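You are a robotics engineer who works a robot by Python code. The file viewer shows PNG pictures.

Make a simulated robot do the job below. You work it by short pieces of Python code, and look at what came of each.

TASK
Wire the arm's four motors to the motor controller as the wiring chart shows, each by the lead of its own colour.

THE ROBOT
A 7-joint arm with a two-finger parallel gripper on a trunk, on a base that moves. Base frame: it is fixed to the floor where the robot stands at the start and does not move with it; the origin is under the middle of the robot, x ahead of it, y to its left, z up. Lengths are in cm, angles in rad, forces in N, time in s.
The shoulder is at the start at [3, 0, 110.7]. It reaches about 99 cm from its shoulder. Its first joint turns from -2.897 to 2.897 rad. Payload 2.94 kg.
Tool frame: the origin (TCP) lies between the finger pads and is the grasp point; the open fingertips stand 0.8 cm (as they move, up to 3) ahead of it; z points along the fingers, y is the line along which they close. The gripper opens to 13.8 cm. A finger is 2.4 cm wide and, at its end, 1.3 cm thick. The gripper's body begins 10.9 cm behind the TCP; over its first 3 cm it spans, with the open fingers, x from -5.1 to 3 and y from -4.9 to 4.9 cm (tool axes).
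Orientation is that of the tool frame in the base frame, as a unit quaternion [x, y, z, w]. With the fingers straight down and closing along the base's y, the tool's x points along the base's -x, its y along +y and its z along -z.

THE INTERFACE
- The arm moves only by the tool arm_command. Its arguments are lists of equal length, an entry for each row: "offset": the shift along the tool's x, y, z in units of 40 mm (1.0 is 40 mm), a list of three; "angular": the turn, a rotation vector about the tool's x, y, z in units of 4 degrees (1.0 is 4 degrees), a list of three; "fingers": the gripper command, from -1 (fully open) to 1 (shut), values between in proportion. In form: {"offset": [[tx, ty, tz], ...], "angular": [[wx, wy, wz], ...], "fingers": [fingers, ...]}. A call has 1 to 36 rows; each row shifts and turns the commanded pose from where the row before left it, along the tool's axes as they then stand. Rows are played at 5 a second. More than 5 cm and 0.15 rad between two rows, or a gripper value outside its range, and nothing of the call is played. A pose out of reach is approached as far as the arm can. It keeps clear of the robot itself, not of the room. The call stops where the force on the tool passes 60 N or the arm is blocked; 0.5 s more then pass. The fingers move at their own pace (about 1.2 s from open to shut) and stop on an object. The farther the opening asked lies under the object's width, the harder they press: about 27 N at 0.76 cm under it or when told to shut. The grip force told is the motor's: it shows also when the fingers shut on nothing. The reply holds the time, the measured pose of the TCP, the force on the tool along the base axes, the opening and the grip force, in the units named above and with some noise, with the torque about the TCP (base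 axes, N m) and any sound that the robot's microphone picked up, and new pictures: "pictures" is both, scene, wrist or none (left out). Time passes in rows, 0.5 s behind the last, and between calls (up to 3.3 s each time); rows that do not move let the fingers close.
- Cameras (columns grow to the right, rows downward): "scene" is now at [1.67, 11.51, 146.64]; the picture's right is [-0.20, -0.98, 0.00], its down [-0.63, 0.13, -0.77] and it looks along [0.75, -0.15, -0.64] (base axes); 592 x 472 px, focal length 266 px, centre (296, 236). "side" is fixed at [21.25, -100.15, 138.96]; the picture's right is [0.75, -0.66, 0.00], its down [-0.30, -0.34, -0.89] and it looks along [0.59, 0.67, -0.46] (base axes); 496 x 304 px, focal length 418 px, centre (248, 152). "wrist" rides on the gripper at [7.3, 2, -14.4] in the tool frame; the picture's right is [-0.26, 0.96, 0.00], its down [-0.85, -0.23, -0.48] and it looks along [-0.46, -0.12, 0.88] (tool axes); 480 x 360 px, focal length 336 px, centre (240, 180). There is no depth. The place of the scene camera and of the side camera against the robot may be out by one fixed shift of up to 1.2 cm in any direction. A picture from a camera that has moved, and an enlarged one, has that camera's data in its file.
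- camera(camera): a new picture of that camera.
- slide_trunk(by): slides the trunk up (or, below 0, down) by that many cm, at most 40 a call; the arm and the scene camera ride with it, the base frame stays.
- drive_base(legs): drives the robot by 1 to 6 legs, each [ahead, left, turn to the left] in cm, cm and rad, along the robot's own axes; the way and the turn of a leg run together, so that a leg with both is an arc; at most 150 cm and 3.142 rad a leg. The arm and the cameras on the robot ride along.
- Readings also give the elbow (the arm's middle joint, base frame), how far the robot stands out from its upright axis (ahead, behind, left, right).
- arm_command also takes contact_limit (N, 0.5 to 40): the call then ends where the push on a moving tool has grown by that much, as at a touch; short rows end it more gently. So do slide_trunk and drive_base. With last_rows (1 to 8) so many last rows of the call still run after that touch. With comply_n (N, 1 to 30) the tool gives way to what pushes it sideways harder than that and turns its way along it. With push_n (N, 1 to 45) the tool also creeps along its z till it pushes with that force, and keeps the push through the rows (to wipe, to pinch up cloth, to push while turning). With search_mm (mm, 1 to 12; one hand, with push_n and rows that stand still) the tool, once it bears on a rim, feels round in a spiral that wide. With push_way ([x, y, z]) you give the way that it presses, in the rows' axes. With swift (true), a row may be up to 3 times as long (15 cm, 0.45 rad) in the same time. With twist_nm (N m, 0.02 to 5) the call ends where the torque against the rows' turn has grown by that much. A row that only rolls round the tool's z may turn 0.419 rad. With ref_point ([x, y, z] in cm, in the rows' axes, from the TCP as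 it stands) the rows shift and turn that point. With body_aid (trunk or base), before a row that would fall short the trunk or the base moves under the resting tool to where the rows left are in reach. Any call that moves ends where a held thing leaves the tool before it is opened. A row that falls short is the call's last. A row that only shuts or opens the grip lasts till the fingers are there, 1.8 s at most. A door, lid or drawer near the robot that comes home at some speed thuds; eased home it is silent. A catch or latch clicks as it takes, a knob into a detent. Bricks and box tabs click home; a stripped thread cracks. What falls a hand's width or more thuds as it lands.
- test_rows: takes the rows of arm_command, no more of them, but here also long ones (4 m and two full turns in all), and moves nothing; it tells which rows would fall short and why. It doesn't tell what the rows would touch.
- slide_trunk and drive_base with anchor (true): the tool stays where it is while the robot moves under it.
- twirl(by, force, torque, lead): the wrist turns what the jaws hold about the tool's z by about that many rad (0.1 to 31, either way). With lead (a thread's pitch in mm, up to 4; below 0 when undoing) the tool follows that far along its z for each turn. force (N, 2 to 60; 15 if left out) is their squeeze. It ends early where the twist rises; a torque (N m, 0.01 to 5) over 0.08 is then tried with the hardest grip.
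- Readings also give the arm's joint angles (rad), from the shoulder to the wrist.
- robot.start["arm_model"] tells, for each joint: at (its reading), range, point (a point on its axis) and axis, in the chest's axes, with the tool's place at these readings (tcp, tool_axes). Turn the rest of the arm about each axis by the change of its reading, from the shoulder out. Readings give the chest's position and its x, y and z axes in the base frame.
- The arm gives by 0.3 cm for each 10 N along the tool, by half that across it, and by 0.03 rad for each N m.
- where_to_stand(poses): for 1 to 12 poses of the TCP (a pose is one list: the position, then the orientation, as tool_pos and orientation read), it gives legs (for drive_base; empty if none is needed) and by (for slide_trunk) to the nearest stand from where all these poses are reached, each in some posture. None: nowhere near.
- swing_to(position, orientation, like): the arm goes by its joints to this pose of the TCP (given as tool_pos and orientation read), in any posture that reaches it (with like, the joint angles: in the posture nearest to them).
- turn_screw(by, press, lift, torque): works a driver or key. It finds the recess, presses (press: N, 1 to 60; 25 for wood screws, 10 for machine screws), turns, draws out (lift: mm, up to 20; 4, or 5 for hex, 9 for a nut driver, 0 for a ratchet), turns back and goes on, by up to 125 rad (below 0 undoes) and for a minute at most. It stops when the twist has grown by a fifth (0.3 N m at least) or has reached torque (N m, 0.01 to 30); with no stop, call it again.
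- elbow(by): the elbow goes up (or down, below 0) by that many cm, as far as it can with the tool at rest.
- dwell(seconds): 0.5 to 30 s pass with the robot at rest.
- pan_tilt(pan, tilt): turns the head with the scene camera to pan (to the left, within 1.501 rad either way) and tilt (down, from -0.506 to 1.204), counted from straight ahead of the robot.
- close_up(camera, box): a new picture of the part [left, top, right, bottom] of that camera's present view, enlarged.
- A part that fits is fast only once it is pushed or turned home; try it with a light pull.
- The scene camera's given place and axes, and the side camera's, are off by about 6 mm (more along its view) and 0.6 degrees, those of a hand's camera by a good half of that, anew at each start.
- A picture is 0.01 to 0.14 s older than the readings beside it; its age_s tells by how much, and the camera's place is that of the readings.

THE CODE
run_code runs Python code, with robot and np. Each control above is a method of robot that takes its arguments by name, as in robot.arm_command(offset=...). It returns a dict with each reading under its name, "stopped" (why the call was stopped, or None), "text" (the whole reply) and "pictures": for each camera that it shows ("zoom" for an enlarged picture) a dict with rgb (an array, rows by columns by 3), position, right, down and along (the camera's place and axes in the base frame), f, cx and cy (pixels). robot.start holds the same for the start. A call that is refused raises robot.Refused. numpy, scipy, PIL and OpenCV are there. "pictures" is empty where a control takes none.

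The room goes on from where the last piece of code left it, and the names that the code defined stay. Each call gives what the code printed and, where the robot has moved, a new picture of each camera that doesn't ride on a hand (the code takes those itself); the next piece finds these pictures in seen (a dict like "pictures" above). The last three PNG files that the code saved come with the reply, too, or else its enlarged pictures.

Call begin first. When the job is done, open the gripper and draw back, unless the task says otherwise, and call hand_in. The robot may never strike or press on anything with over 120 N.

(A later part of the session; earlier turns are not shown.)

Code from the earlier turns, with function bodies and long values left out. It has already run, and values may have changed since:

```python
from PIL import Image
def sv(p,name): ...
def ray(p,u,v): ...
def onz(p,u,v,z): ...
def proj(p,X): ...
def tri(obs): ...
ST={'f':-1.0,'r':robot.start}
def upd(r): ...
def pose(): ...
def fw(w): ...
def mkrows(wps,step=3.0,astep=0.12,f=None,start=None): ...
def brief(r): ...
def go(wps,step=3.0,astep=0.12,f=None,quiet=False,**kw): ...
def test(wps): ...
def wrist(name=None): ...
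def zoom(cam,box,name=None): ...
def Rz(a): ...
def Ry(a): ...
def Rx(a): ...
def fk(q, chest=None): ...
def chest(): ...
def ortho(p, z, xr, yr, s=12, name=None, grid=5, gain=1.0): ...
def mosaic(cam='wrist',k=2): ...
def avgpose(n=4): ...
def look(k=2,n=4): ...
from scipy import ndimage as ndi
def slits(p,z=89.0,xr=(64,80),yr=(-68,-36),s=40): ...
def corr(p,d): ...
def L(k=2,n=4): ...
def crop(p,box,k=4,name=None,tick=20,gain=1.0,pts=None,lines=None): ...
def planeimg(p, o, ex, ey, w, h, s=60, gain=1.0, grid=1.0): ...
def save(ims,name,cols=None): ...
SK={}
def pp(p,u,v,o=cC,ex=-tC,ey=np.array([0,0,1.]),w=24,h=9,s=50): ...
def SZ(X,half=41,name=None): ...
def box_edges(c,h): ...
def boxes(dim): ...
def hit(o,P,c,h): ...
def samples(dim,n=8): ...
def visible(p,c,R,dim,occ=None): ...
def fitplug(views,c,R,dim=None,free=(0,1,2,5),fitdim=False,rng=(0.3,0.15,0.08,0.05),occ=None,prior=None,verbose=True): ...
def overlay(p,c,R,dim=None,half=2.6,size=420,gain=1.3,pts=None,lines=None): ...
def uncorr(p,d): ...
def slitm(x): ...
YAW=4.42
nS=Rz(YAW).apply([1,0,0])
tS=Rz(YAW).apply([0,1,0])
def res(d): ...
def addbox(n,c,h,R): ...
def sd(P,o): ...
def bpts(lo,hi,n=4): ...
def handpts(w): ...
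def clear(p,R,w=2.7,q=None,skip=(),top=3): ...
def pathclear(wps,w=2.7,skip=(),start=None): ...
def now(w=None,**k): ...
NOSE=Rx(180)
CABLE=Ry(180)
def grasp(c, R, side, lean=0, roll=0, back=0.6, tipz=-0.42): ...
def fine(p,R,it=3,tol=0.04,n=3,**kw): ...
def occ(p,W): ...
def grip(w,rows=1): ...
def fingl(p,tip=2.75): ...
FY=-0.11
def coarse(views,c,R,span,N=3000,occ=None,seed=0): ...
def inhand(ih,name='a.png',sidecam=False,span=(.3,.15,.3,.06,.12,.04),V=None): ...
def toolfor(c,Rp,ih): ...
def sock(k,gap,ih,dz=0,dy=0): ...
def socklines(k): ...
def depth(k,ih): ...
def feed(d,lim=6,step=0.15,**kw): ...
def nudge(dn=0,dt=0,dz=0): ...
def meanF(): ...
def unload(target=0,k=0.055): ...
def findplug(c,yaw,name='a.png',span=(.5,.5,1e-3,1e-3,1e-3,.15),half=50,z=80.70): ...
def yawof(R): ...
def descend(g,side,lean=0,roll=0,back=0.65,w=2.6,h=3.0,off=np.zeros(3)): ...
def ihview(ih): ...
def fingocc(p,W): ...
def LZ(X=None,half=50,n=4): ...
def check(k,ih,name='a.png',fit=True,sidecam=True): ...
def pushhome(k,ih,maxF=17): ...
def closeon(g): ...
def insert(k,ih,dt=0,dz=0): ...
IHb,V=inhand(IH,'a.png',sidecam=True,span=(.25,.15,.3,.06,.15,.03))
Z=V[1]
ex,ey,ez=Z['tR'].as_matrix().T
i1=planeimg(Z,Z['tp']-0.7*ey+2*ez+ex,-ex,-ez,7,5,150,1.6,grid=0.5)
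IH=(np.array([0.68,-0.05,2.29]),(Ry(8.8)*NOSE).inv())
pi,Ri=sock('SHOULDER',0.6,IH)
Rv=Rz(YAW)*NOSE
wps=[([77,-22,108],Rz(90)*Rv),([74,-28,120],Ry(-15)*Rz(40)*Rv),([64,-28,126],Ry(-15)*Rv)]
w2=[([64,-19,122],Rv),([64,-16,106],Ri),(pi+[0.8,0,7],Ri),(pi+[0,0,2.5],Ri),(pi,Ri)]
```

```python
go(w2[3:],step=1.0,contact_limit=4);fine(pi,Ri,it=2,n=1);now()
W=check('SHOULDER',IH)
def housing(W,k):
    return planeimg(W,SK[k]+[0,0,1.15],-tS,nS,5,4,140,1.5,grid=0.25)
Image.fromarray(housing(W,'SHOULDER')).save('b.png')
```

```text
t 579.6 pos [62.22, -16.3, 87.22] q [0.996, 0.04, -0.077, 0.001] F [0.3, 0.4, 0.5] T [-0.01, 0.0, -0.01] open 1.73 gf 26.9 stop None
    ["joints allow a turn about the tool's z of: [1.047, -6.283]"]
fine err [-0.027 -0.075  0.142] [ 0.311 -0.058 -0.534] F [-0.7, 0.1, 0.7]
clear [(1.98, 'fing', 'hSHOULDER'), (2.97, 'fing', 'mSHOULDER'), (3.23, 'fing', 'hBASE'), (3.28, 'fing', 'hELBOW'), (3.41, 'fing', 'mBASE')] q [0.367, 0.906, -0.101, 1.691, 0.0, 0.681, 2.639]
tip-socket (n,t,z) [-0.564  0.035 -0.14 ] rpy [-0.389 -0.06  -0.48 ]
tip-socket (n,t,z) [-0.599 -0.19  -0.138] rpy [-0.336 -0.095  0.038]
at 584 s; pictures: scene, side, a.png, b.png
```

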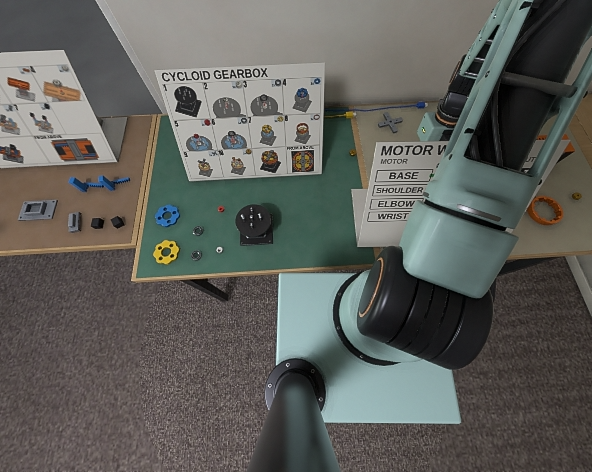

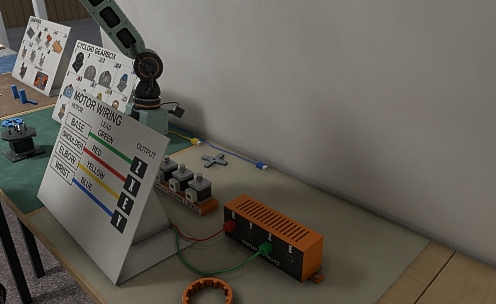

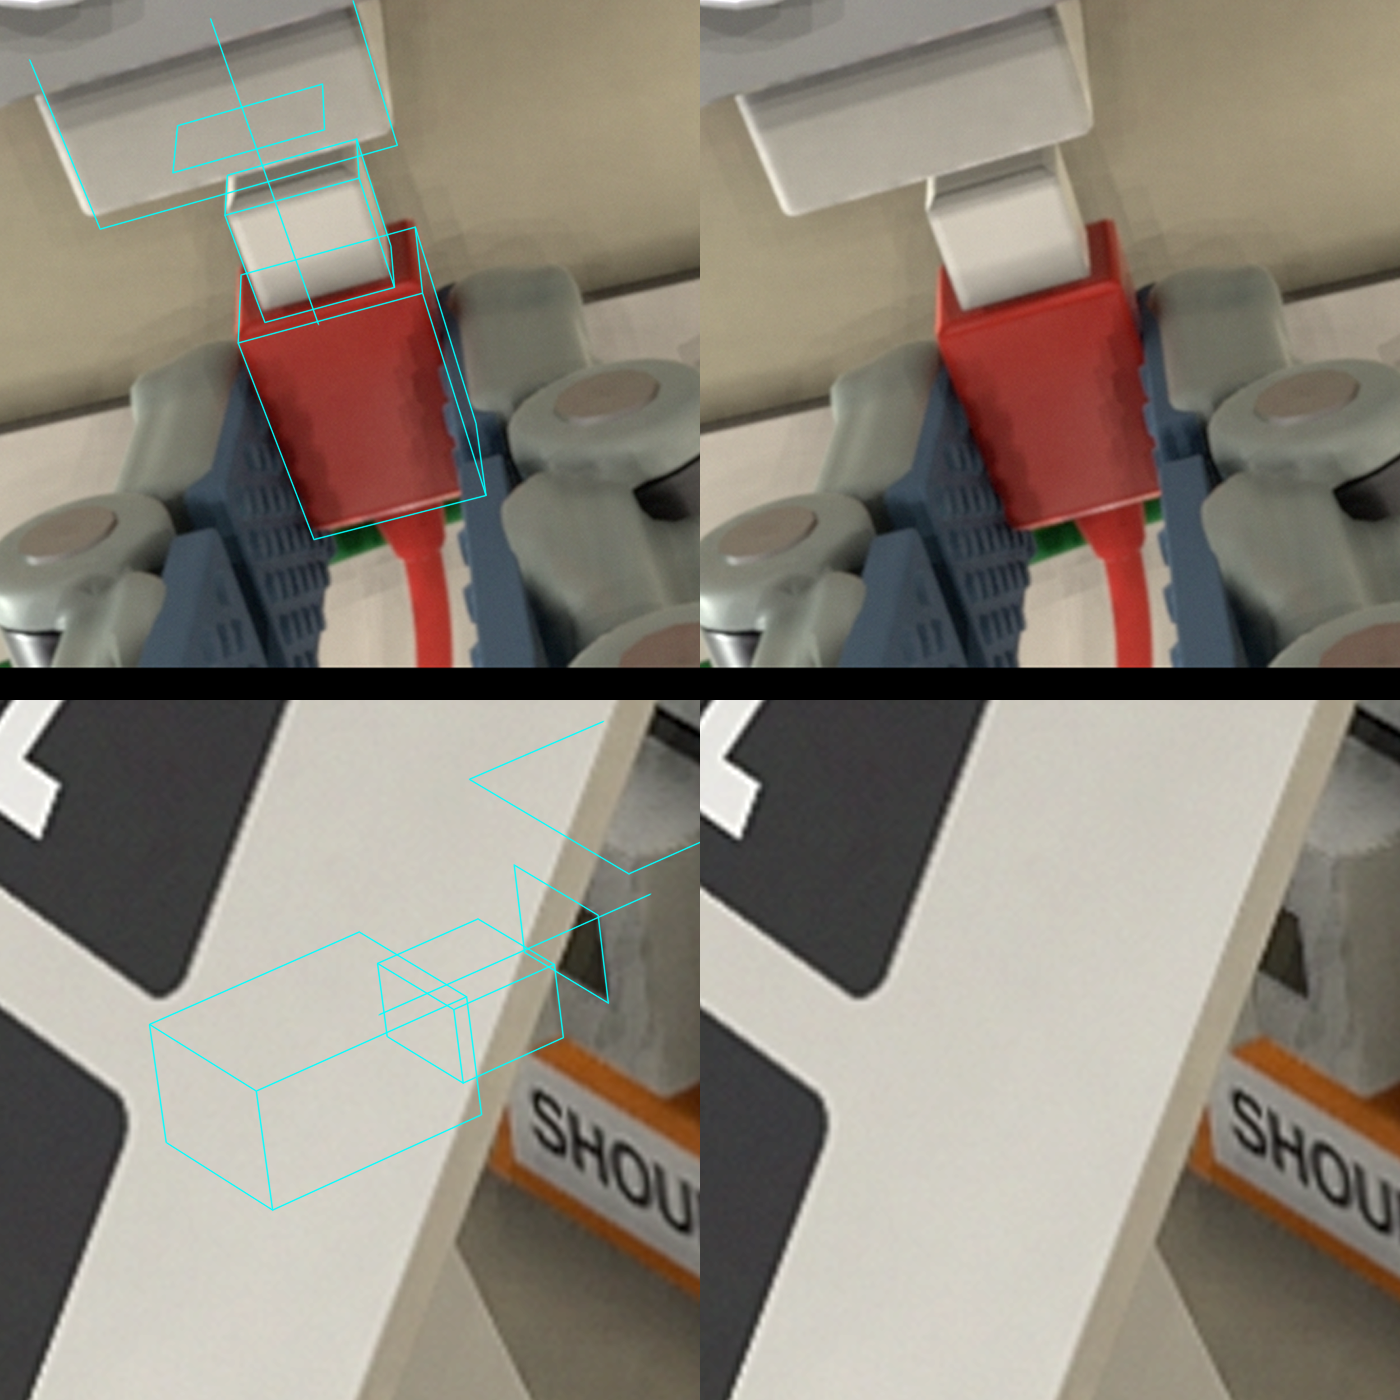

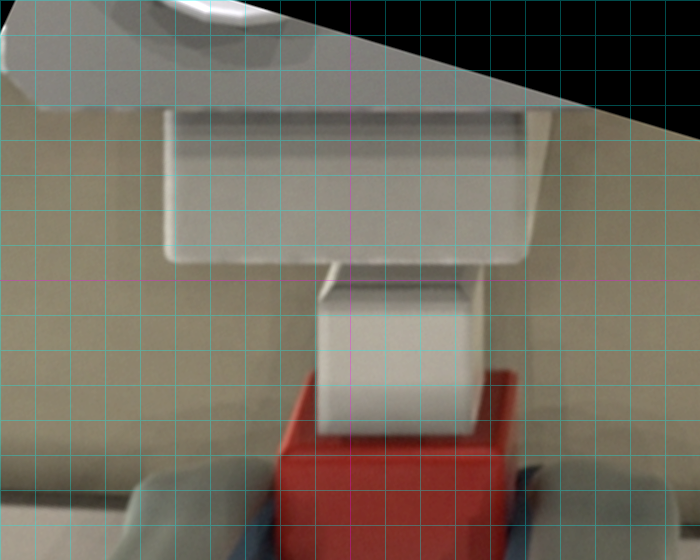

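```python
def insert(k,ih,dt=0,dz=0):
    nudge(0.3,dt,dz);depth(k,ih)
    feed(1.2,5);e=depth(k,ih)
    for i in range(2):
        if e[0]>0.5: break
        F=meanF();print('rim',F);nudge(0,np.clip(F[1]*.05,-.1,.1),np.clip(F[2]*.035,-.1,.1));feed(0.7,5,step=0.1);e=depth(k,ih)
    if e[0]<0.5: print('NOT ENTERED');return False
    ok=pushhome(k,ih)
    if ok:
        feed(0.2,8,step=0.1);depth(k,ih);unload(3.0);depth(k,ih);unload();depth(k,ih)
    return ok
ok=insert('SHOULDER',IH,0.22,0.0);print(ok)
W=check('SHOULDER',IH,fit=False,sidecam=False)
```

```text
tip (n,t,z) [-0.29   0.255 -0.13 ] F(n,t,z) [-0.514 -0.161  0.2  ] ['mean force: [-0.2, 0.17, -0.31]']
t 587.6 pos [63.19, -15.67, 87.23] q [0.996, 0.034, -0.076, 0.006] F [0.4, -0.9, 0.7] T [0.0, -0.03, -0.02] open 1.73 gf 26.9 stop stopped in row 4: the force on the tool changed by as much as was asked; the commanded pose now lies on the row's line, as far along as the tool got
    ["joints allow a turn about the tool's z of: [1.047, -6.283]", "stopped in row 4: the force on the tool changed by as much as was asked; the commanded pose now lies on the row's line, as far along as the tool got"]
tip (n,t,z) [0.191 0.328 0.011] F(n,t,z) [0.315 0.176 2.3  ] ['mean force: [-0.19, -0.07, 2.72]']
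rim [-0.159 -0.108  2.42 ]
t 592.1 pos [63.42, -15.8, 87.26] q [0.996, 0.036, -0.077, 0.006] F [-4.6, 0.3, -2.0] T [0.0, 0.19, 0.01] open 1.73 gf 26.9 stop None
    ["joints allow a turn about the tool's z of: [1.047, -6.283]"]
tip (n,t,z) [0.417 0.191 0.044] F(n,t,z) [-4.732 -0.236 -2.4  ] ['mean force: [-4.33, -0.2, -1.75]']
rim [-4.612  0.417 -1.43 ]
t 596.6 pos [63.7, -15.74, 87.19] q [0.996, 0.033, -0.077, 0.006] F [-0.4, -0.5, -0.6] T [-0.01, 0.06, -0.03] open 1.73 gf 27.0 stop stopped in row 6: the force on the tool changed by as much as was asked; the commanded pose now lies on the row's line, as far along as the tool got
    ["joints allow a turn about the tool's z of: [1.047, -6.283]", "stopped in row 6: the force on the tool changed by as much as was asked; the commanded pose now lies on the row's line, as far along as the tool got"]
tip (n,t,z) [ 0.699  0.216 -0.025] F(n,t,z) [-1.005 -0.023 -0.9  ] ['mean force: [-0.97, -0.55, -0.58]']
t 599.0 pos [63.71, -15.76, 87.2] q [0.996, 0.038, -0.078, 0.004] F [-5.4, -0.7, 0.2] T [0.02, 0.14, 0.0] open 1.73 gf 26.8 stop None
    ["joints allow a turn about the tool's z of: [1.047, -6.283]"]
  F [-6.123  0.202  0.58 ]
t 600.8 pos [63.74, -15.76, 87.21] q [0.996, 0.038, -0.08, 0.005] F [-11.3, -1.2, 0.8] T [0.01, 0.24, -0.01] open 1.73 gf 26.8 stop None
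    ["joints allow a turn about the tool's z of: [1.047, -6.283]"]
  F [-10.975  -0.285   1.35 ]
t 602.8 pos [64.19, -15.64, 87.23] q [0.996, 0.038, -0.08, 0.005] F [-9.2, -2.7, 0.6] T [-0.01, 0.2, 0.0] open 1.73 gf 26.6 stop None
    ["joints allow a turn about the tool's z of: [1.047, -6.283]", 'heard: snap']
  F [-9.282 -0.316  1.45 ]
SNAP
tip (n,t,z) [1.191 0.302 0.   ] F(n,t,z) [-8.414  0.149  1.5  ] ['mean force: [-8.52, -1.49, 1.32]']
t 605.9 pos [64.23, -15.64, 87.24] q [0.996, 0.036, -0.083, 0.005] F [-12.0, -1.4, 1.8] T [-0.03, 0.27, 0.04] open 1.73 gf 27.0 stop None
    ["joints allow a turn about the tool's z of: [1.047, -6.283]"]
tip (n,t,z) [ 1.207  0.294 -0.005] F(n,t,z) [-11.313  -1.031   2.7  ] ['mean force: [-11.57, -1.71, 2.14]']
F [ 2.508 -0.254 -0.85 ]
tip (n,t,z) [1.21  0.3   0.011] F(n,t,z) [ 2.853  0.582 -0.5  ] ['mean force: [2.92, 0.04, -0.92]']
F [ 0.37  -0.019 -0.06 ]
tip (n,t,z) [1.21  0.3   0.011] F(n,t,z) [-0.637 -0.452  0.   ] ['mean force: [0.31, 0.1, -0.18]']
True
tip-socket (n,t,z) [1.21  0.3   0.011] rpy [-0.257 -0.301 -0.149]
at 620 s; pictures: scene, side, a.png
```

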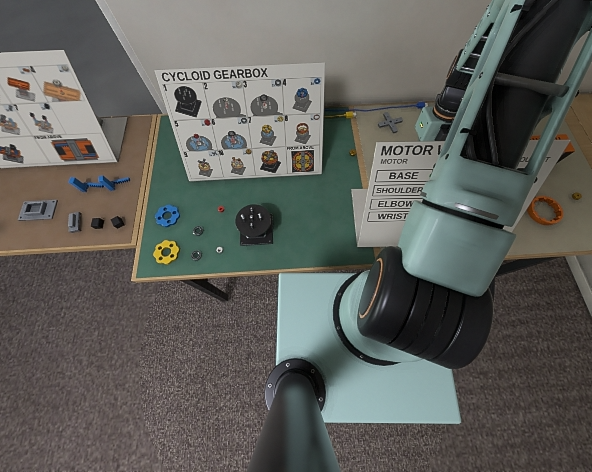

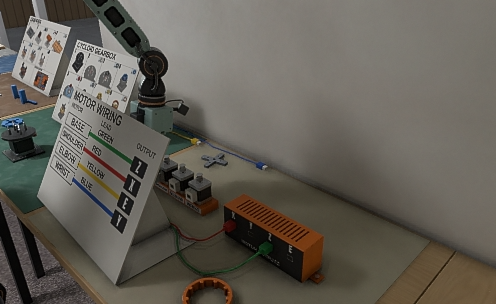

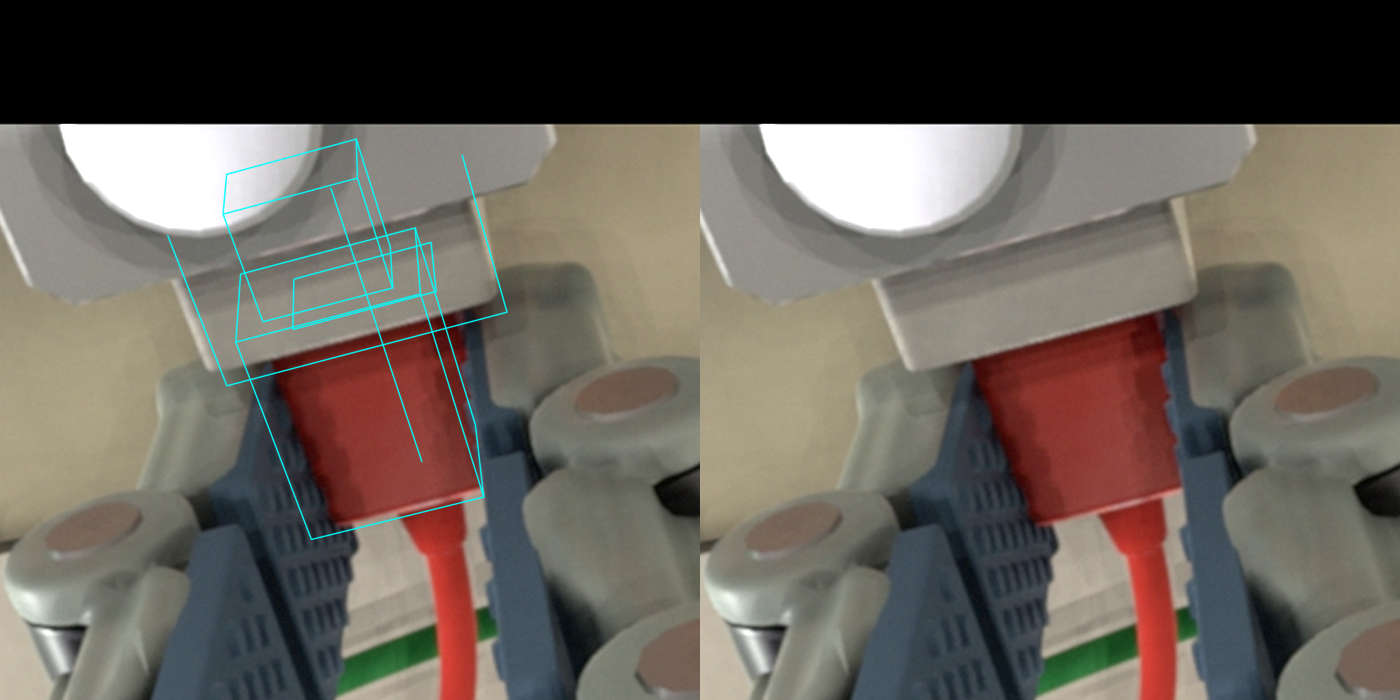

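```python
grip(2.7)
p,R=pose()
wps=[(p+[0,0,4],R),(p+[2.5,0,12],R),([72,-14,108],R)];pathclear(wps,2.7)
go(wps[:2],step=1,contact_limit=5);go(wps[2:],step=2.5)
yR=(np.array([90.05,1.75,80.85]),Rz(-86));pg,Rg=grasp(*yR,CABLE,lean=-2,roll=3.5)
wps=[([78,-10,106],Rg),([87,-2,98],Rg),(pg+[-0.5,0,7],Rg)];pathclear(wps+[(pg,Rg)],3);test(wps+[(pg,Rg)])
```

```text
t 620.7 pos [64.19, -15.64, 87.21] q [0.997, 0.037, -0.074, 0.005] F [-0.3, -0.8, -0.1] T [0.0, 0.0, 0.02] open 2.67 gf 0.1 stop None
    ['mean force: [0.17, -0.13, 0.15]', "joints allow a turn about the tool's z of: [1.047, -6.283]"]
 -> [ 64.19 -15.64  91.21] [(0.46, 'fing', 'hSHOULDER'), (1.79, 'fing', 'mSHOULDER'), (2.24, 'fing', 'mBASE')]
 -> [ 66.69 -15.64  99.21] [(2.87, 'fing', 'mSHOULDER'), (2.91, 'fing', 'pSHOULDER'), (3.59, 'fing', 'mBASE')]
 -> [ 72. -14. 108.] [(8.03, 'fing', 'pSHOULDER'), (8.78, 'fing', 'pBASE'), (9.0, 'fing', 'pELBOW')]
t 626.0 pos [66.58, -15.71, 99.13] q [0.997, 0.037, -0.074, 0.005] F [-0.1, -0.2, -0.3] T [-0.01, 0.02, -0.05] open 2.71 gf 0.1 stop None
    ["joints allow a turn about the tool's z of: [1.047, -6.283]"]
t 627.5 pos [71.84, -13.95, 107.94] q [0.997, 0.037, -0.074, 0.005] F [0.0, -0.5, -0.1] T [0.01, -0.02, -0.02] open 2.71 gf 0.1 stop None
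    ["joints allow a turn about the tool's z of: [0.873, -6.283]"]
 -> [ 78. -10. 106.] [(11.83, 'cam', 'wall'), (13.81, 'fing', 'chart'), (14.4, 'body', 'wall')]
 -> [87. -2. 98.] [(4.81, 'body', 'wall'), (5.12, 'wrist', 'wall'), (5.43, 'fing', 'wall')]
 -> [89.334  2.433 90.173] [(2.14, 'body', 'wall'), (2.46, 'wrist', 'wall'), (2.76, 'fing', 'wall')]
 -> [89.834  2.433 83.173] [(0.21, 'fing', 'table'), (1.65, 'body', 'wall'), (1.96, 'wrist', 'wall')]
every row is in reach
at 627 s; pictures: scene, side
```

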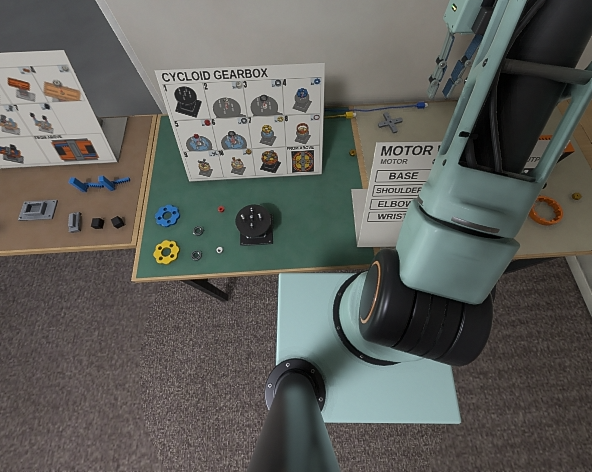

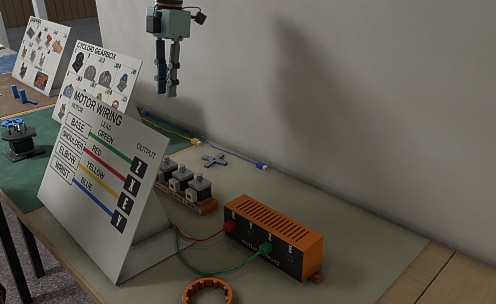

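```python
go(wps[:1],f=fw(3.2),step=2);go(wps[1:],step=1.2,contact_limit=6);now();print(ST['r']['elbow'])
yR=findplug(yR[0],-86,z=80.85)
Z=SZ(yR[0]);g=fitplug([Z],*coarse([Z],*yR,(.3,.01,.3,.02,.1,.05)),free=(0,2,4),rng=(.06,.04));Image.fromarray(overlay(Z,*g)).save('b.png')
```

```text
t 630.7 pos [78.05, -9.83, 105.99] q [0.683, 0.73, 0.008, 0.034] F [-0.9, 0.4, -0.7] T [0.0, 0.01, 0.0] open 3.19 gf 0.0 stop None
    ["joints allow a turn about the tool's z of: [2.269, -4.887]"]
t 640.6 pos [89.47, 2.44, 90.08] q [0.682, 0.73, 0.009, 0.034] F [0.1, -0.4, -0.4] T [-0.03, -0.01, 0.01] open 3.19 gf 0.1 stop None
    ["joints allow a turn about the tool's z of: [1.571, -4.712]"]
clear [(1.99, 'body', 'wall'), (2.28, 'wrist', 'wall'), (2.52, 'fing', 'wall'), (2.91, 'fore', 'wall'), (3.12, 'cam', 'wall')] q [0.119, 1.258, 0.187, 0.799, -0.241, 1.037, 1.559]
[55.06, 3.22, 130.58]
fit [89.796  1.712 80.85 ] rpy [  0.      0.    -84.763] n 105 med 0.005952115039900188 
in tool [-0.362 -0.274  9.285]
fit [89.822  1.481 80.835] rpy [  1.384   0.755 -84.106] n 133 med 0.010024793559894128
at 643 s; pictures: scene, side, a.png, b.png
```

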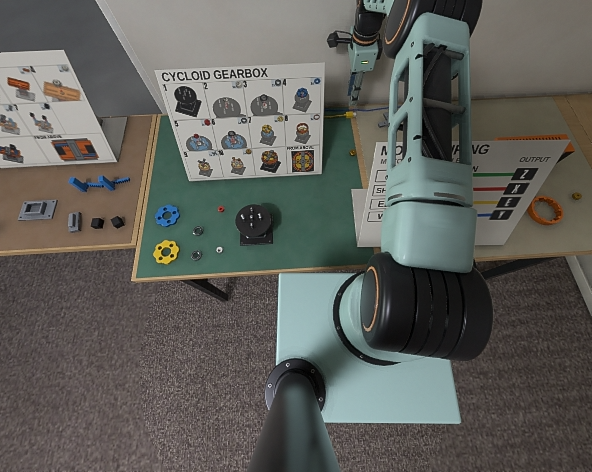

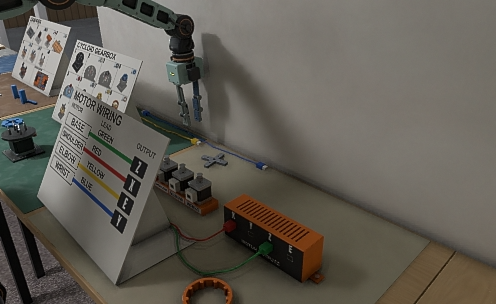

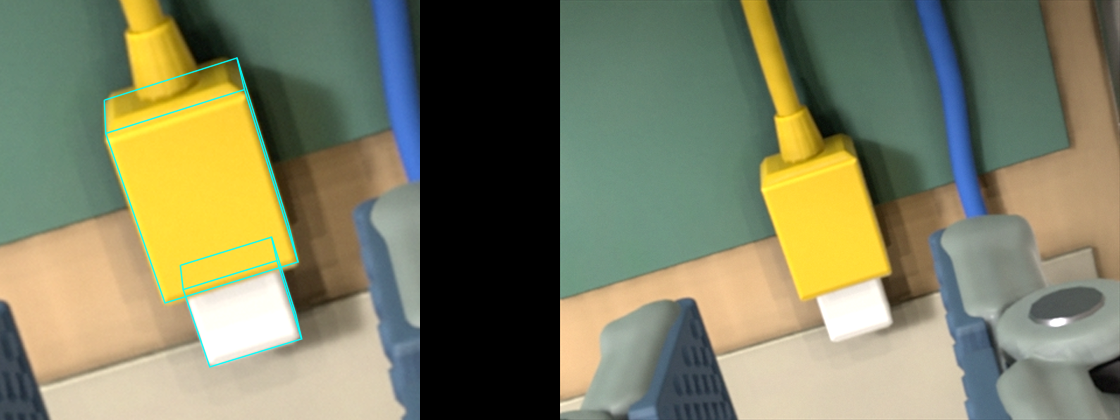

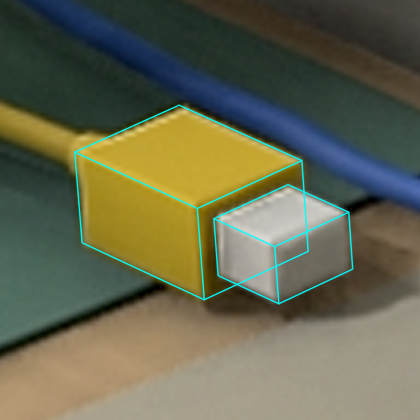

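```python
def descend(g,side,lean=0,roll=0,back=0.65,w=2.6,h=3.0,off=np.zeros(3)):
    z=g[0][2]
    pg,Rg=grasp(*g,side,lean=lean,roll=roll,back=back,tipz=-0.33);pg=pg-Rg.apply([0,FY/2,0])+off;up=-Rg.apply([0,0,1])
    go([(pg+h*up,Rg)],f=fw(w),step=1,contact_limit=5,quiet=True)
    g=findplug(g[0],yawof(g[1]),span=(.3,.3,1e-3,1e-3,1e-3,.06),z=z)
    pg,Rg=grasp(*g,side,lean=lean,roll=roll,back=back,tipz=-0.33);pg=pg-Rg.apply([0,FY/2,0])+off
    go([(pg+1.6*up,Rg),(pg-0.15*up,Rg)],step=0.4,contact_limit=3.5)
    g=findplug(g[0],yawof(g[1]),span=(.3,.3,1e-3,1e-3,1e-3,.06),z=z);return g
yR=descend(yR,CABLE,lean=-2,roll=3.5,back=0.65,w=2.45,off=-0.06*nS);now()
```

```text
fit [89.739  1.601 80.85 ] rpy [  0.      0.    -84.527] n 71 med 0.006788011949014315 
in tool [-0.849 -0.071  5.506]
t 648.8 pos [89.48, 2.29, 83.32] q [0.674, 0.738, 0.014, 0.035] F [-0.9, 0.5, 2.3] T [0.03, 0.03, -0.01] open 2.4 gf 0.1 stop None
    ["joints allow a turn about the tool's z of: [1.571, -4.712]"]
fit [89.77   1.606 80.85 ] rpy [  0.      0.    -84.445] n 57 med 0.007357973111304125 
in tool [-0.616  0.059  2.501]
clear [(0.36, 'fing', 'table'), (2.09, 'body', 'wall'), (2.53, 'wrist', 'wall'), (2.87, 'fing', 'wall'), (3.1, 'fore', 'wall')] q [0.115, 1.395, 0.178, 0.724, -0.237, 0.965, 1.52]
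at 651 s; pictures: scene, side, a.png
```

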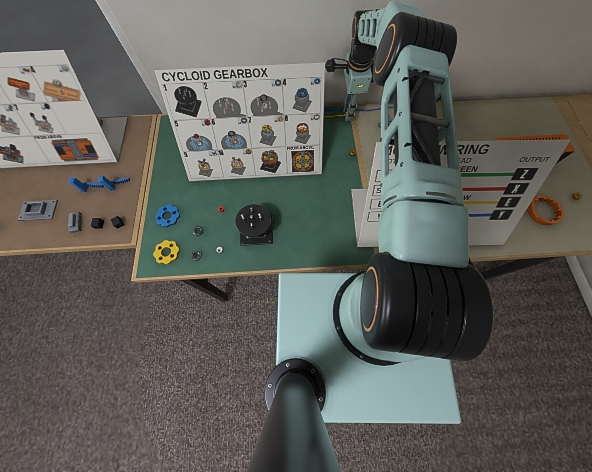

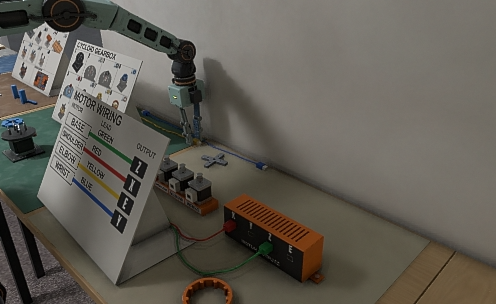

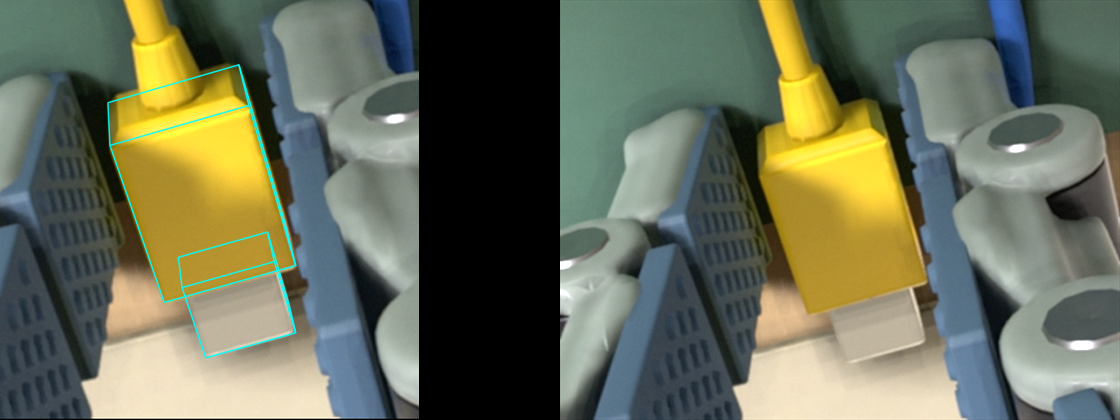

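```python
IH,i1=closeon(yR)
p,R=pose();Ry0=R
wps=[(p+[-0.2,-0.5,3],R),([89.3,-6,103],R)];pathclear(wps,1.7);test(wps)
go(wps,step=1.0,contact_limit=3);now()
save([i1,ihview(IH)],'a.png');Z=SZ([88,20,85],60);crop(Z,[0,0,496,304],2,'b.png',tick=0,gain=1.6);
```

```text
t 652.7 pos [89.44, 2.29, 83.27] q [0.674, 0.738, 0.015, 0.033] F [-0.4, -0.4, 1.6] T [0.0, 0.05, 0.0] open 1.88 gf 0.0 stop None
    ['mean force: [-0.06, -0.22, 2.01]', "joints allow a turn about the tool's z of: [1.571, -4.712]"]
t 653.5 pos [89.6, 2.3, 83.3] q [0.674, 0.738, 0.015, 0.033] F [0.2, -0.2, 0.9] T [0.0, -0.01, 0.01] open 1.71 gf 26.9 stop None
    ['mean force: [-0.25, -0.1, 0.85]', "joints allow a turn about the tool's z of: [1.571, -4.712]"]
fit [89.706  1.574 80.829] rpy [  0.01    0.335 -84.681] n 42 med 0.0063530383161146745 
in hand [-0.616 -0.04   2.501] [-0.651 -0.13   2.497] [176.192  -1.975 179.948]
 -> [89.405  1.79  86.31 ] [(1.39, 'fing', 'table'), (2.03, 'body', 'wall'), (2.44, 'wrist', 'wall')]
 -> [ 89.3  -6.  103. ] [(2.24, 'body', 'wall'), (2.66, 'wrist', 'wall'), (3.03, 'fing', 'wall')]
every row is in reach
t 663.7 pos [89.35, -5.94, 102.85] q [0.674, 0.738, 0.015, 0.033] F [-0.3, -1.3, -0.3] T [-0.01, -0.01, 0.04] open 1.71 gf 27.4 stop None
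    ["joints allow a turn about the tool's z of: [1.745, -4.538]"]
clear [(2.83, 'body', 'wall'), (3.25, 'wrist', 'wall'), (3.63, 'fing', 'wall'), (3.8, 'fore', 'wall'), (4.19, 'cam', 'wall')] q [0.248, 1.114, 0.216, 0.714, -0.218, 1.257, 1.386]
at 664 s; pictures: scene, side, a.png, b.png
```

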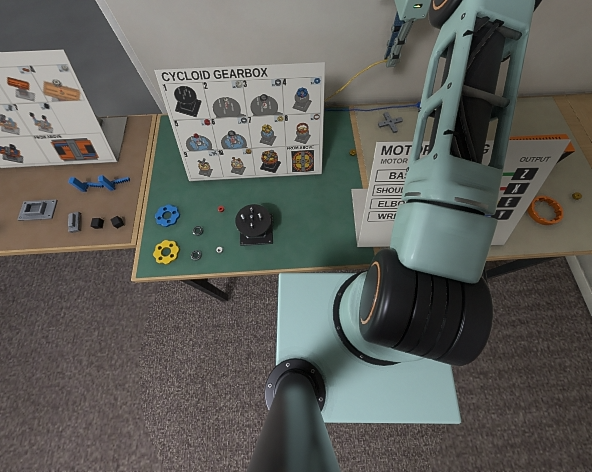

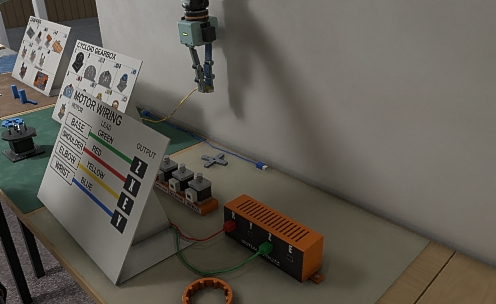

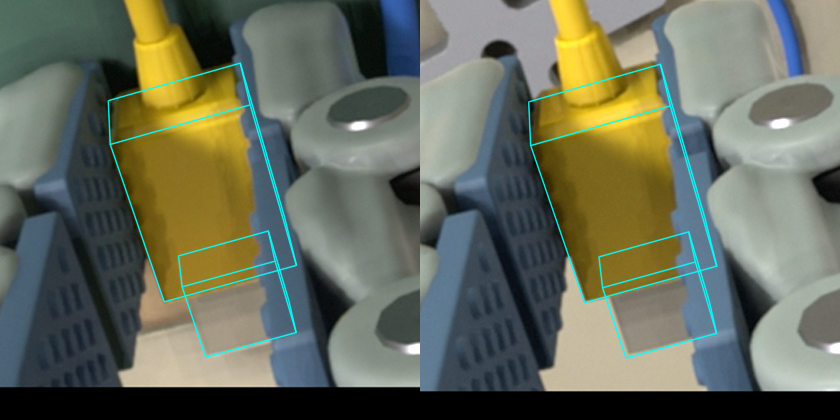

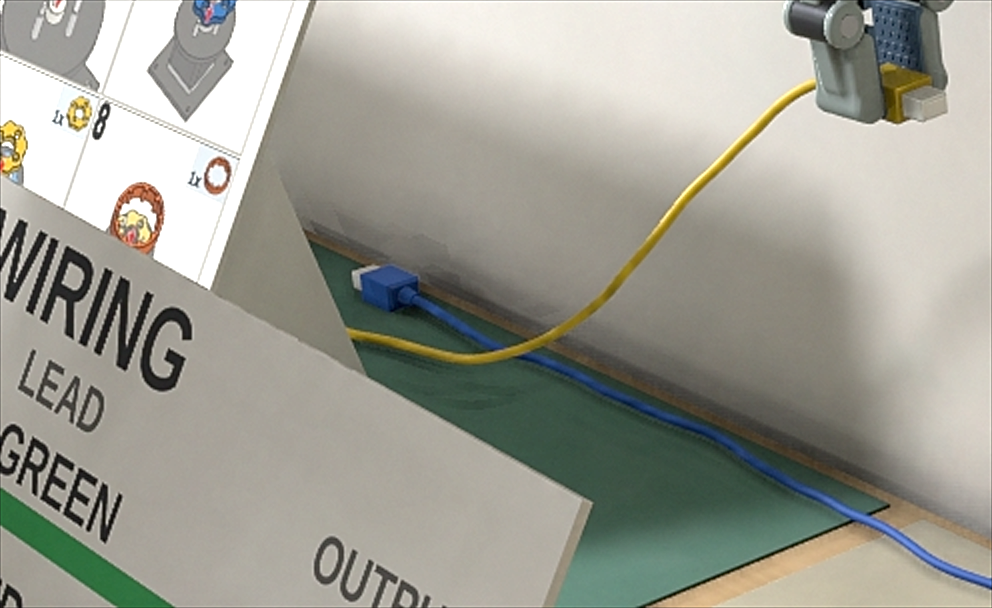

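```python
r=upd(robot.drive_base(legs=[[1.6,-26,0]],contact_limit=5));brief(r);print(r['robot x, y, heading']);now()
Z=SZ([87,5,84],70);crop(Z,[0,0,496,304],2,'b.png',tick=0,gain=1.6);
```

```text
t 670.0 pos [90.99, -31.76, 102.92] q [0.674, 0.738, 0.015, 0.033] F [-0.1, 0.1, -1.0] T [0.0, 0.0, -0.01] open 1.71 gf 27.3 stop None
[18.27, -19.74, 0.001]
clear [(3.19, 'body', 'wall'), (3.61, 'wrist', 'wall'), (3.98, 'fing', 'wall'), (4.21, 'fore', 'wall'), (4.54, 'cam', 'wall')] q [0.246, 1.114, 0.216, 0.714, -0.218, 1.258, 1.386]
at 670 s; pictures: scene, side, b.png
```

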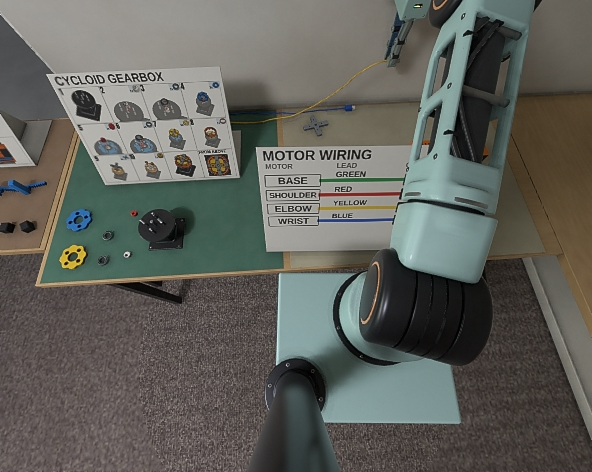

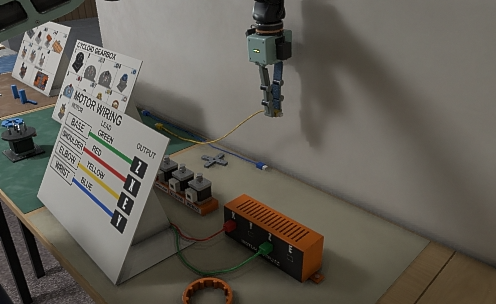

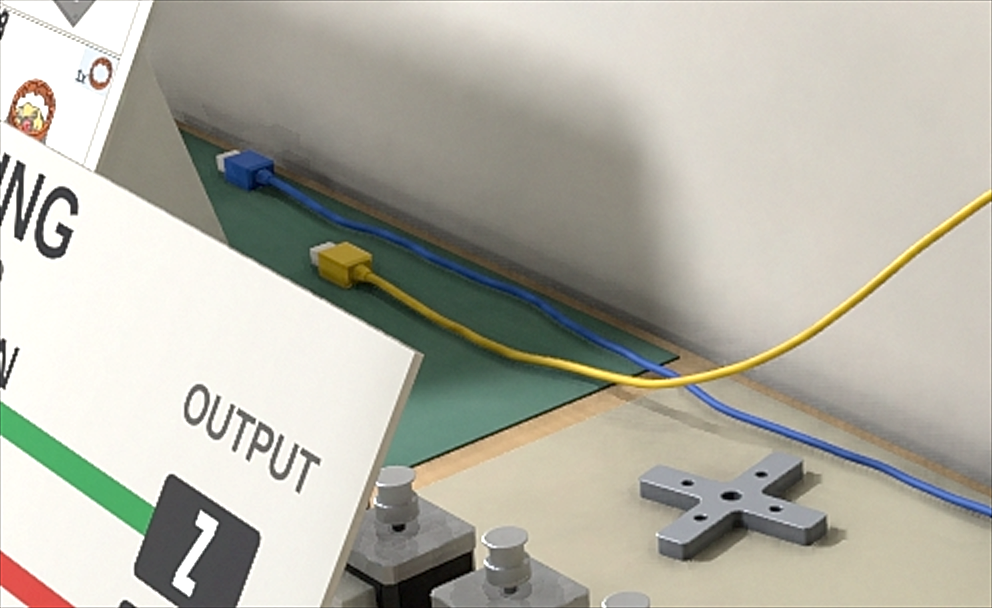

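```python
def colpos(Z,col,z=81.0):
    im=np.asarray(Z['rgb']).astype(float);r_,g_,b_=im[...,0],im[...,1],im[...,2]
    m={'y':(r_>1.9*b_+10)&(g_>1.6*b_+8)&(g_>0.7*r_),'b':(b_>1.5*r_+10)&(b_>1.25*g_)}[col]
    d=ndi.distance_transform_edt(m);v,u=np.unravel_index(d.argmax(),d.shape);return onz(Z,u+.5,v+.5,z),d.max()
p,R=pose()
wps=[([85,-37,104],R),([73,-38,108],Rz(10)*R),([66,-40,111],Rz(20)*R)];pathclear(wps,1.7);test(wps)
go(wps,step=1.0,contact_limit=3);now()
Z=SZ([80,-8,84],75);print(colpos(Z,'y',80.8));crop(Z,[0,0,496,304],2,'b.png',tick=0,gain=1.6);
```

```text
-> [ 85. -37. 104.] [(4.25, 'body', 'wall'), (4.67, 'wrist', 'wall'), (5.04, 'fing', 'wall')]
 -> [ 73. -38. 108.] [(10.85, 'body', 'wall'), (11.34, 'wrist', 'wall'), (11.68, 'fing', 'wall')]
 -> [ 66. -40. 111.] [(6.75, 'fing', 'chart'), (14.2, 'fing', 'strutR'), (14.35, 'body', 'chart')]
every row is in reach
t 681.9 pos [65.95, -40.06, 110.97] q [0.534, 0.845, 0.019, 0.031] F [-0.3, 0.6, -0.4] T [-0.01, -0.02, 0.0] open 1.71 gf 26.6 stop None
    ["joints allow a turn about the tool's z of: [2.443, -4.538]"]
clear [(6.69, 'fing', 'chart'), (14.2, 'fing', 'strutR'), (14.61, 'body', 'chart'), (18.15, 'box', 'chart'), (18.69, 'cam', 'chart')] q [0.724, 0.382, 0.34, 1.794, -0.122, 0.923, 0.789]
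(array([108.783,  14.233,  80.8  ]), np.float64(8.48528137423857))
at 682 s; pictures: scene, side, b.png
```

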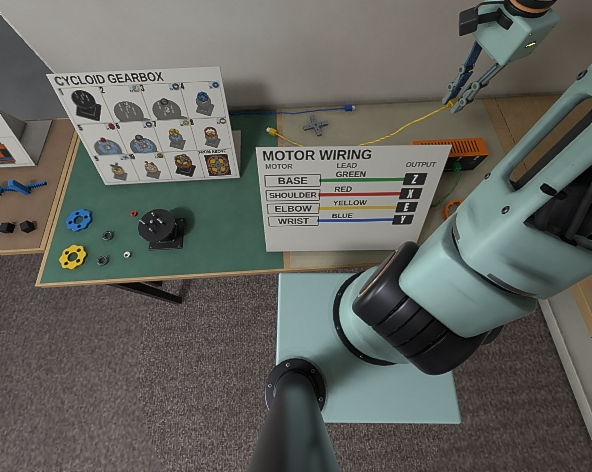

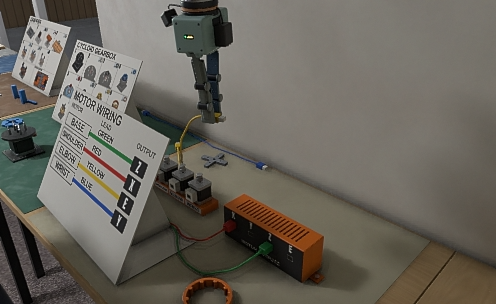

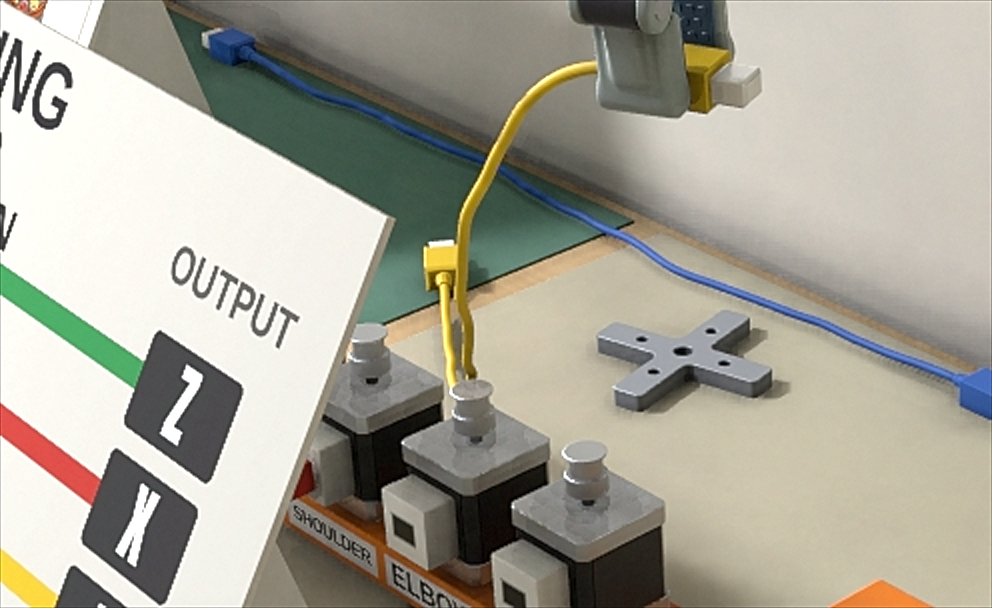

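```python
print(onz(Z,220,131,80.9))
IHb,V=inhand(IH,'a.png',sidecam=True,span=(.2,.15,.2,.05,.08,.02))
pi,Ri=sock('E',0.6,IH,dz=-0.1);print(pi)
p,R=pose()
wps=[([66,-48,109],Rz(20)*R),([64,-55,104],Ri)];pathclear(wps+[(pi+[0,0,8],Ri),(pi,Ri)],1.7);test(wps+[(pi+[0,0,8],Ri),(pi,Ri)])
go(wps,step=1.0,contact_limit=3);now()
Z=SZ([74,-25,84],90);crop(Z,[0,0,496,304],2,'b.png',tick=0,gain=1.6);
```

```text
[83.769  2.716 80.9  ]
fit [ 66.405 -40.508 108.687] rpy [  3.599  -1.472 -64.833] n 142 med 0.010044232124449739 
in hand [-0.522  0.055  2.288] tool in plug rpy [ 0.084 -0.257  0.211] tip [-2.747  0.046  2.298]
[ 65.225 -59.993  87.222]
 -> [ 66. -48. 109.] [(6.94, 'fing', 'chart'), (14.42, 'body', 'chart'), (15.0, 'fing', 'strutR')]
 -> [ 64. -55. 104.] [(11.47, 'fing', 'chart'), (13.34, 'fing', 'ctl'), (14.13, 'body', 'chart')]
 -> [ 65.225 -59.993  95.222] [(4.79, 'fing', 'ctl'), (12.29, 'fing', 'table'), (14.47, 'fing', 'chart')]
 -> [ 65.225 -59.993  87.222] [(2.18, 'fing', 'ctl'), (4.29, 'fing', 'table'), (9.82, 'body', 'ctl')]
every row is in reach
t 691.1 pos [63.93, -54.79, 103.99] q [-0.037, 0.999, 0.035, 0.015] F [0.5, 0.0, -0.1] T [-0.03, -0.01, 0.0] open 1.71 gf 27.6 stop None
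    ["joints allow a turn about the tool's z of: [4.363, -2.793]"]
clear [(13.34, 'fing', 'ctl'), (13.8, 'fing', 'chart'), (14.66, 'body', 'chart'), (17.85, 'cam', 'chart'), (19.3, 'box', 'chart')] q [1.089, 0.738, 0.536, 1.504, -0.325, 1.019, -0.565]
at 692 s; pictures: scene, side, a.png, b.png
```

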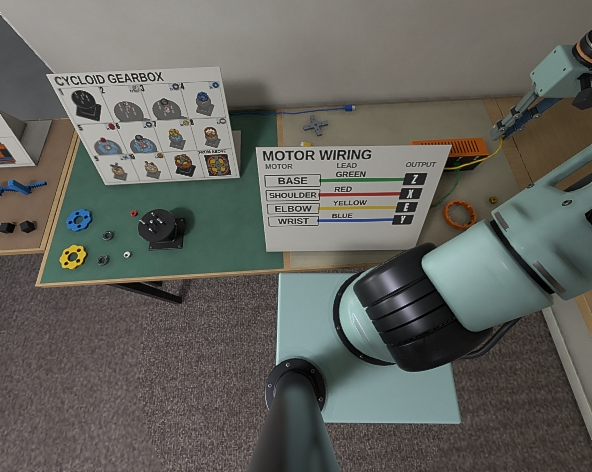

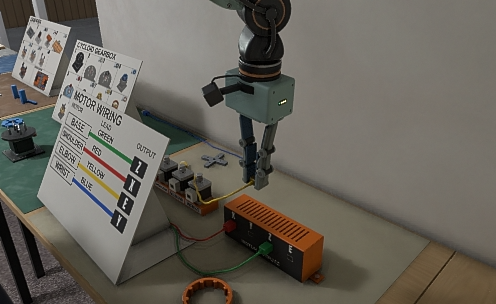

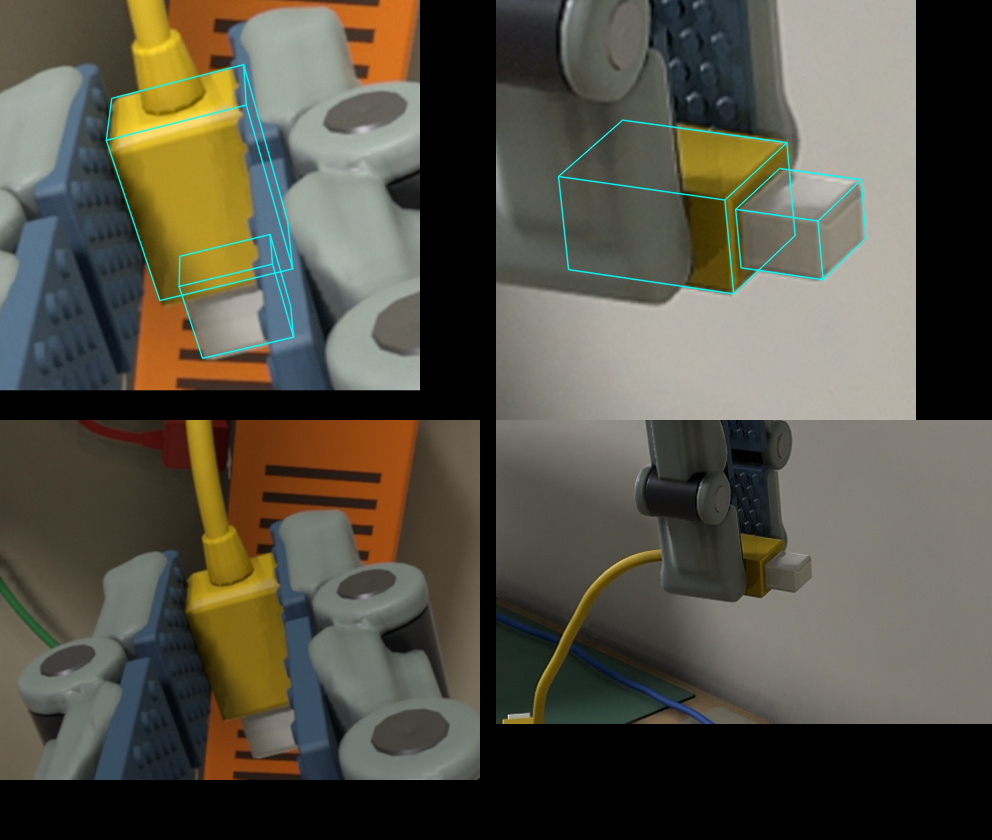

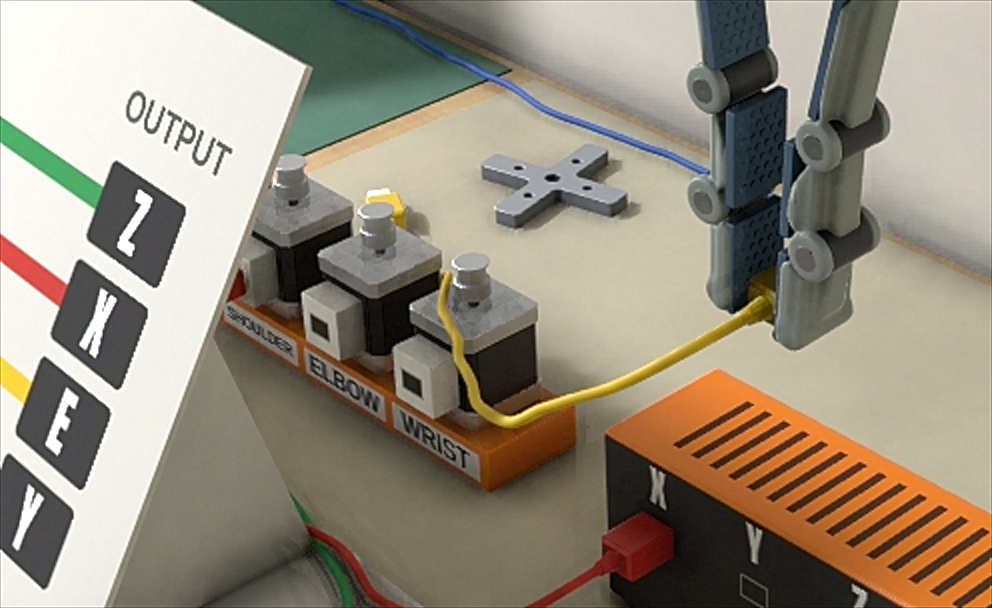

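```python
IH=(np.array([-0.6,-0.06,2.42]),(Rx(0.4)*Ry(-1.0)*CABLE).inv())
pi,Ri=sock('E',0.6,IH,dz=-0.03);print(pi)
wps=[(pi+[-0.5,1.5,8],Ri),(pi+[0,0,2.5],Ri),(pi,Ri)]
go(wps,step=1.0,contact_limit=3);fine(pi,Ri,it=2,n=1);now()
W=check('E',IH)
```

```text
[ 65.313 -59.908  87.225]
t 699.2 pos [65.6, -59.97, 87.39] q [-0.041, 0.999, 0.003, 0.009] F [0.5, -0.7, -0.6] T [0.01, -0.02, 0.02] open 1.71 gf 26.7 stop None
    ["joints allow a turn about the tool's z of: [4.363, -2.793]"]
fine err [-0.037 -0.048  0.205] [0.002 0.506 0.171] F [-0.3, -0.3, -0.3]
clear [(2.02, 'fing', 'ctl'), (4.18, 'fing', 'table'), (9.75, 'body', 'ctl'), (10.85, 'box', 'ctl'), (14.72, 'wrist', 'ctl')] q [1.005, 1.082, 0.401, 1.358, -0.478, 0.782, -0.539]
tip-socket (n,t,z) [-0.538  0.056 -0.219] rpy [-0.002 -0.507  0.168]
tip-socket (n,t,z) [-0.601  0.067 -0.222] rpy [-0.002 -0.438 -0.462]
at 704 s; pictures: scene, side, a.png
```

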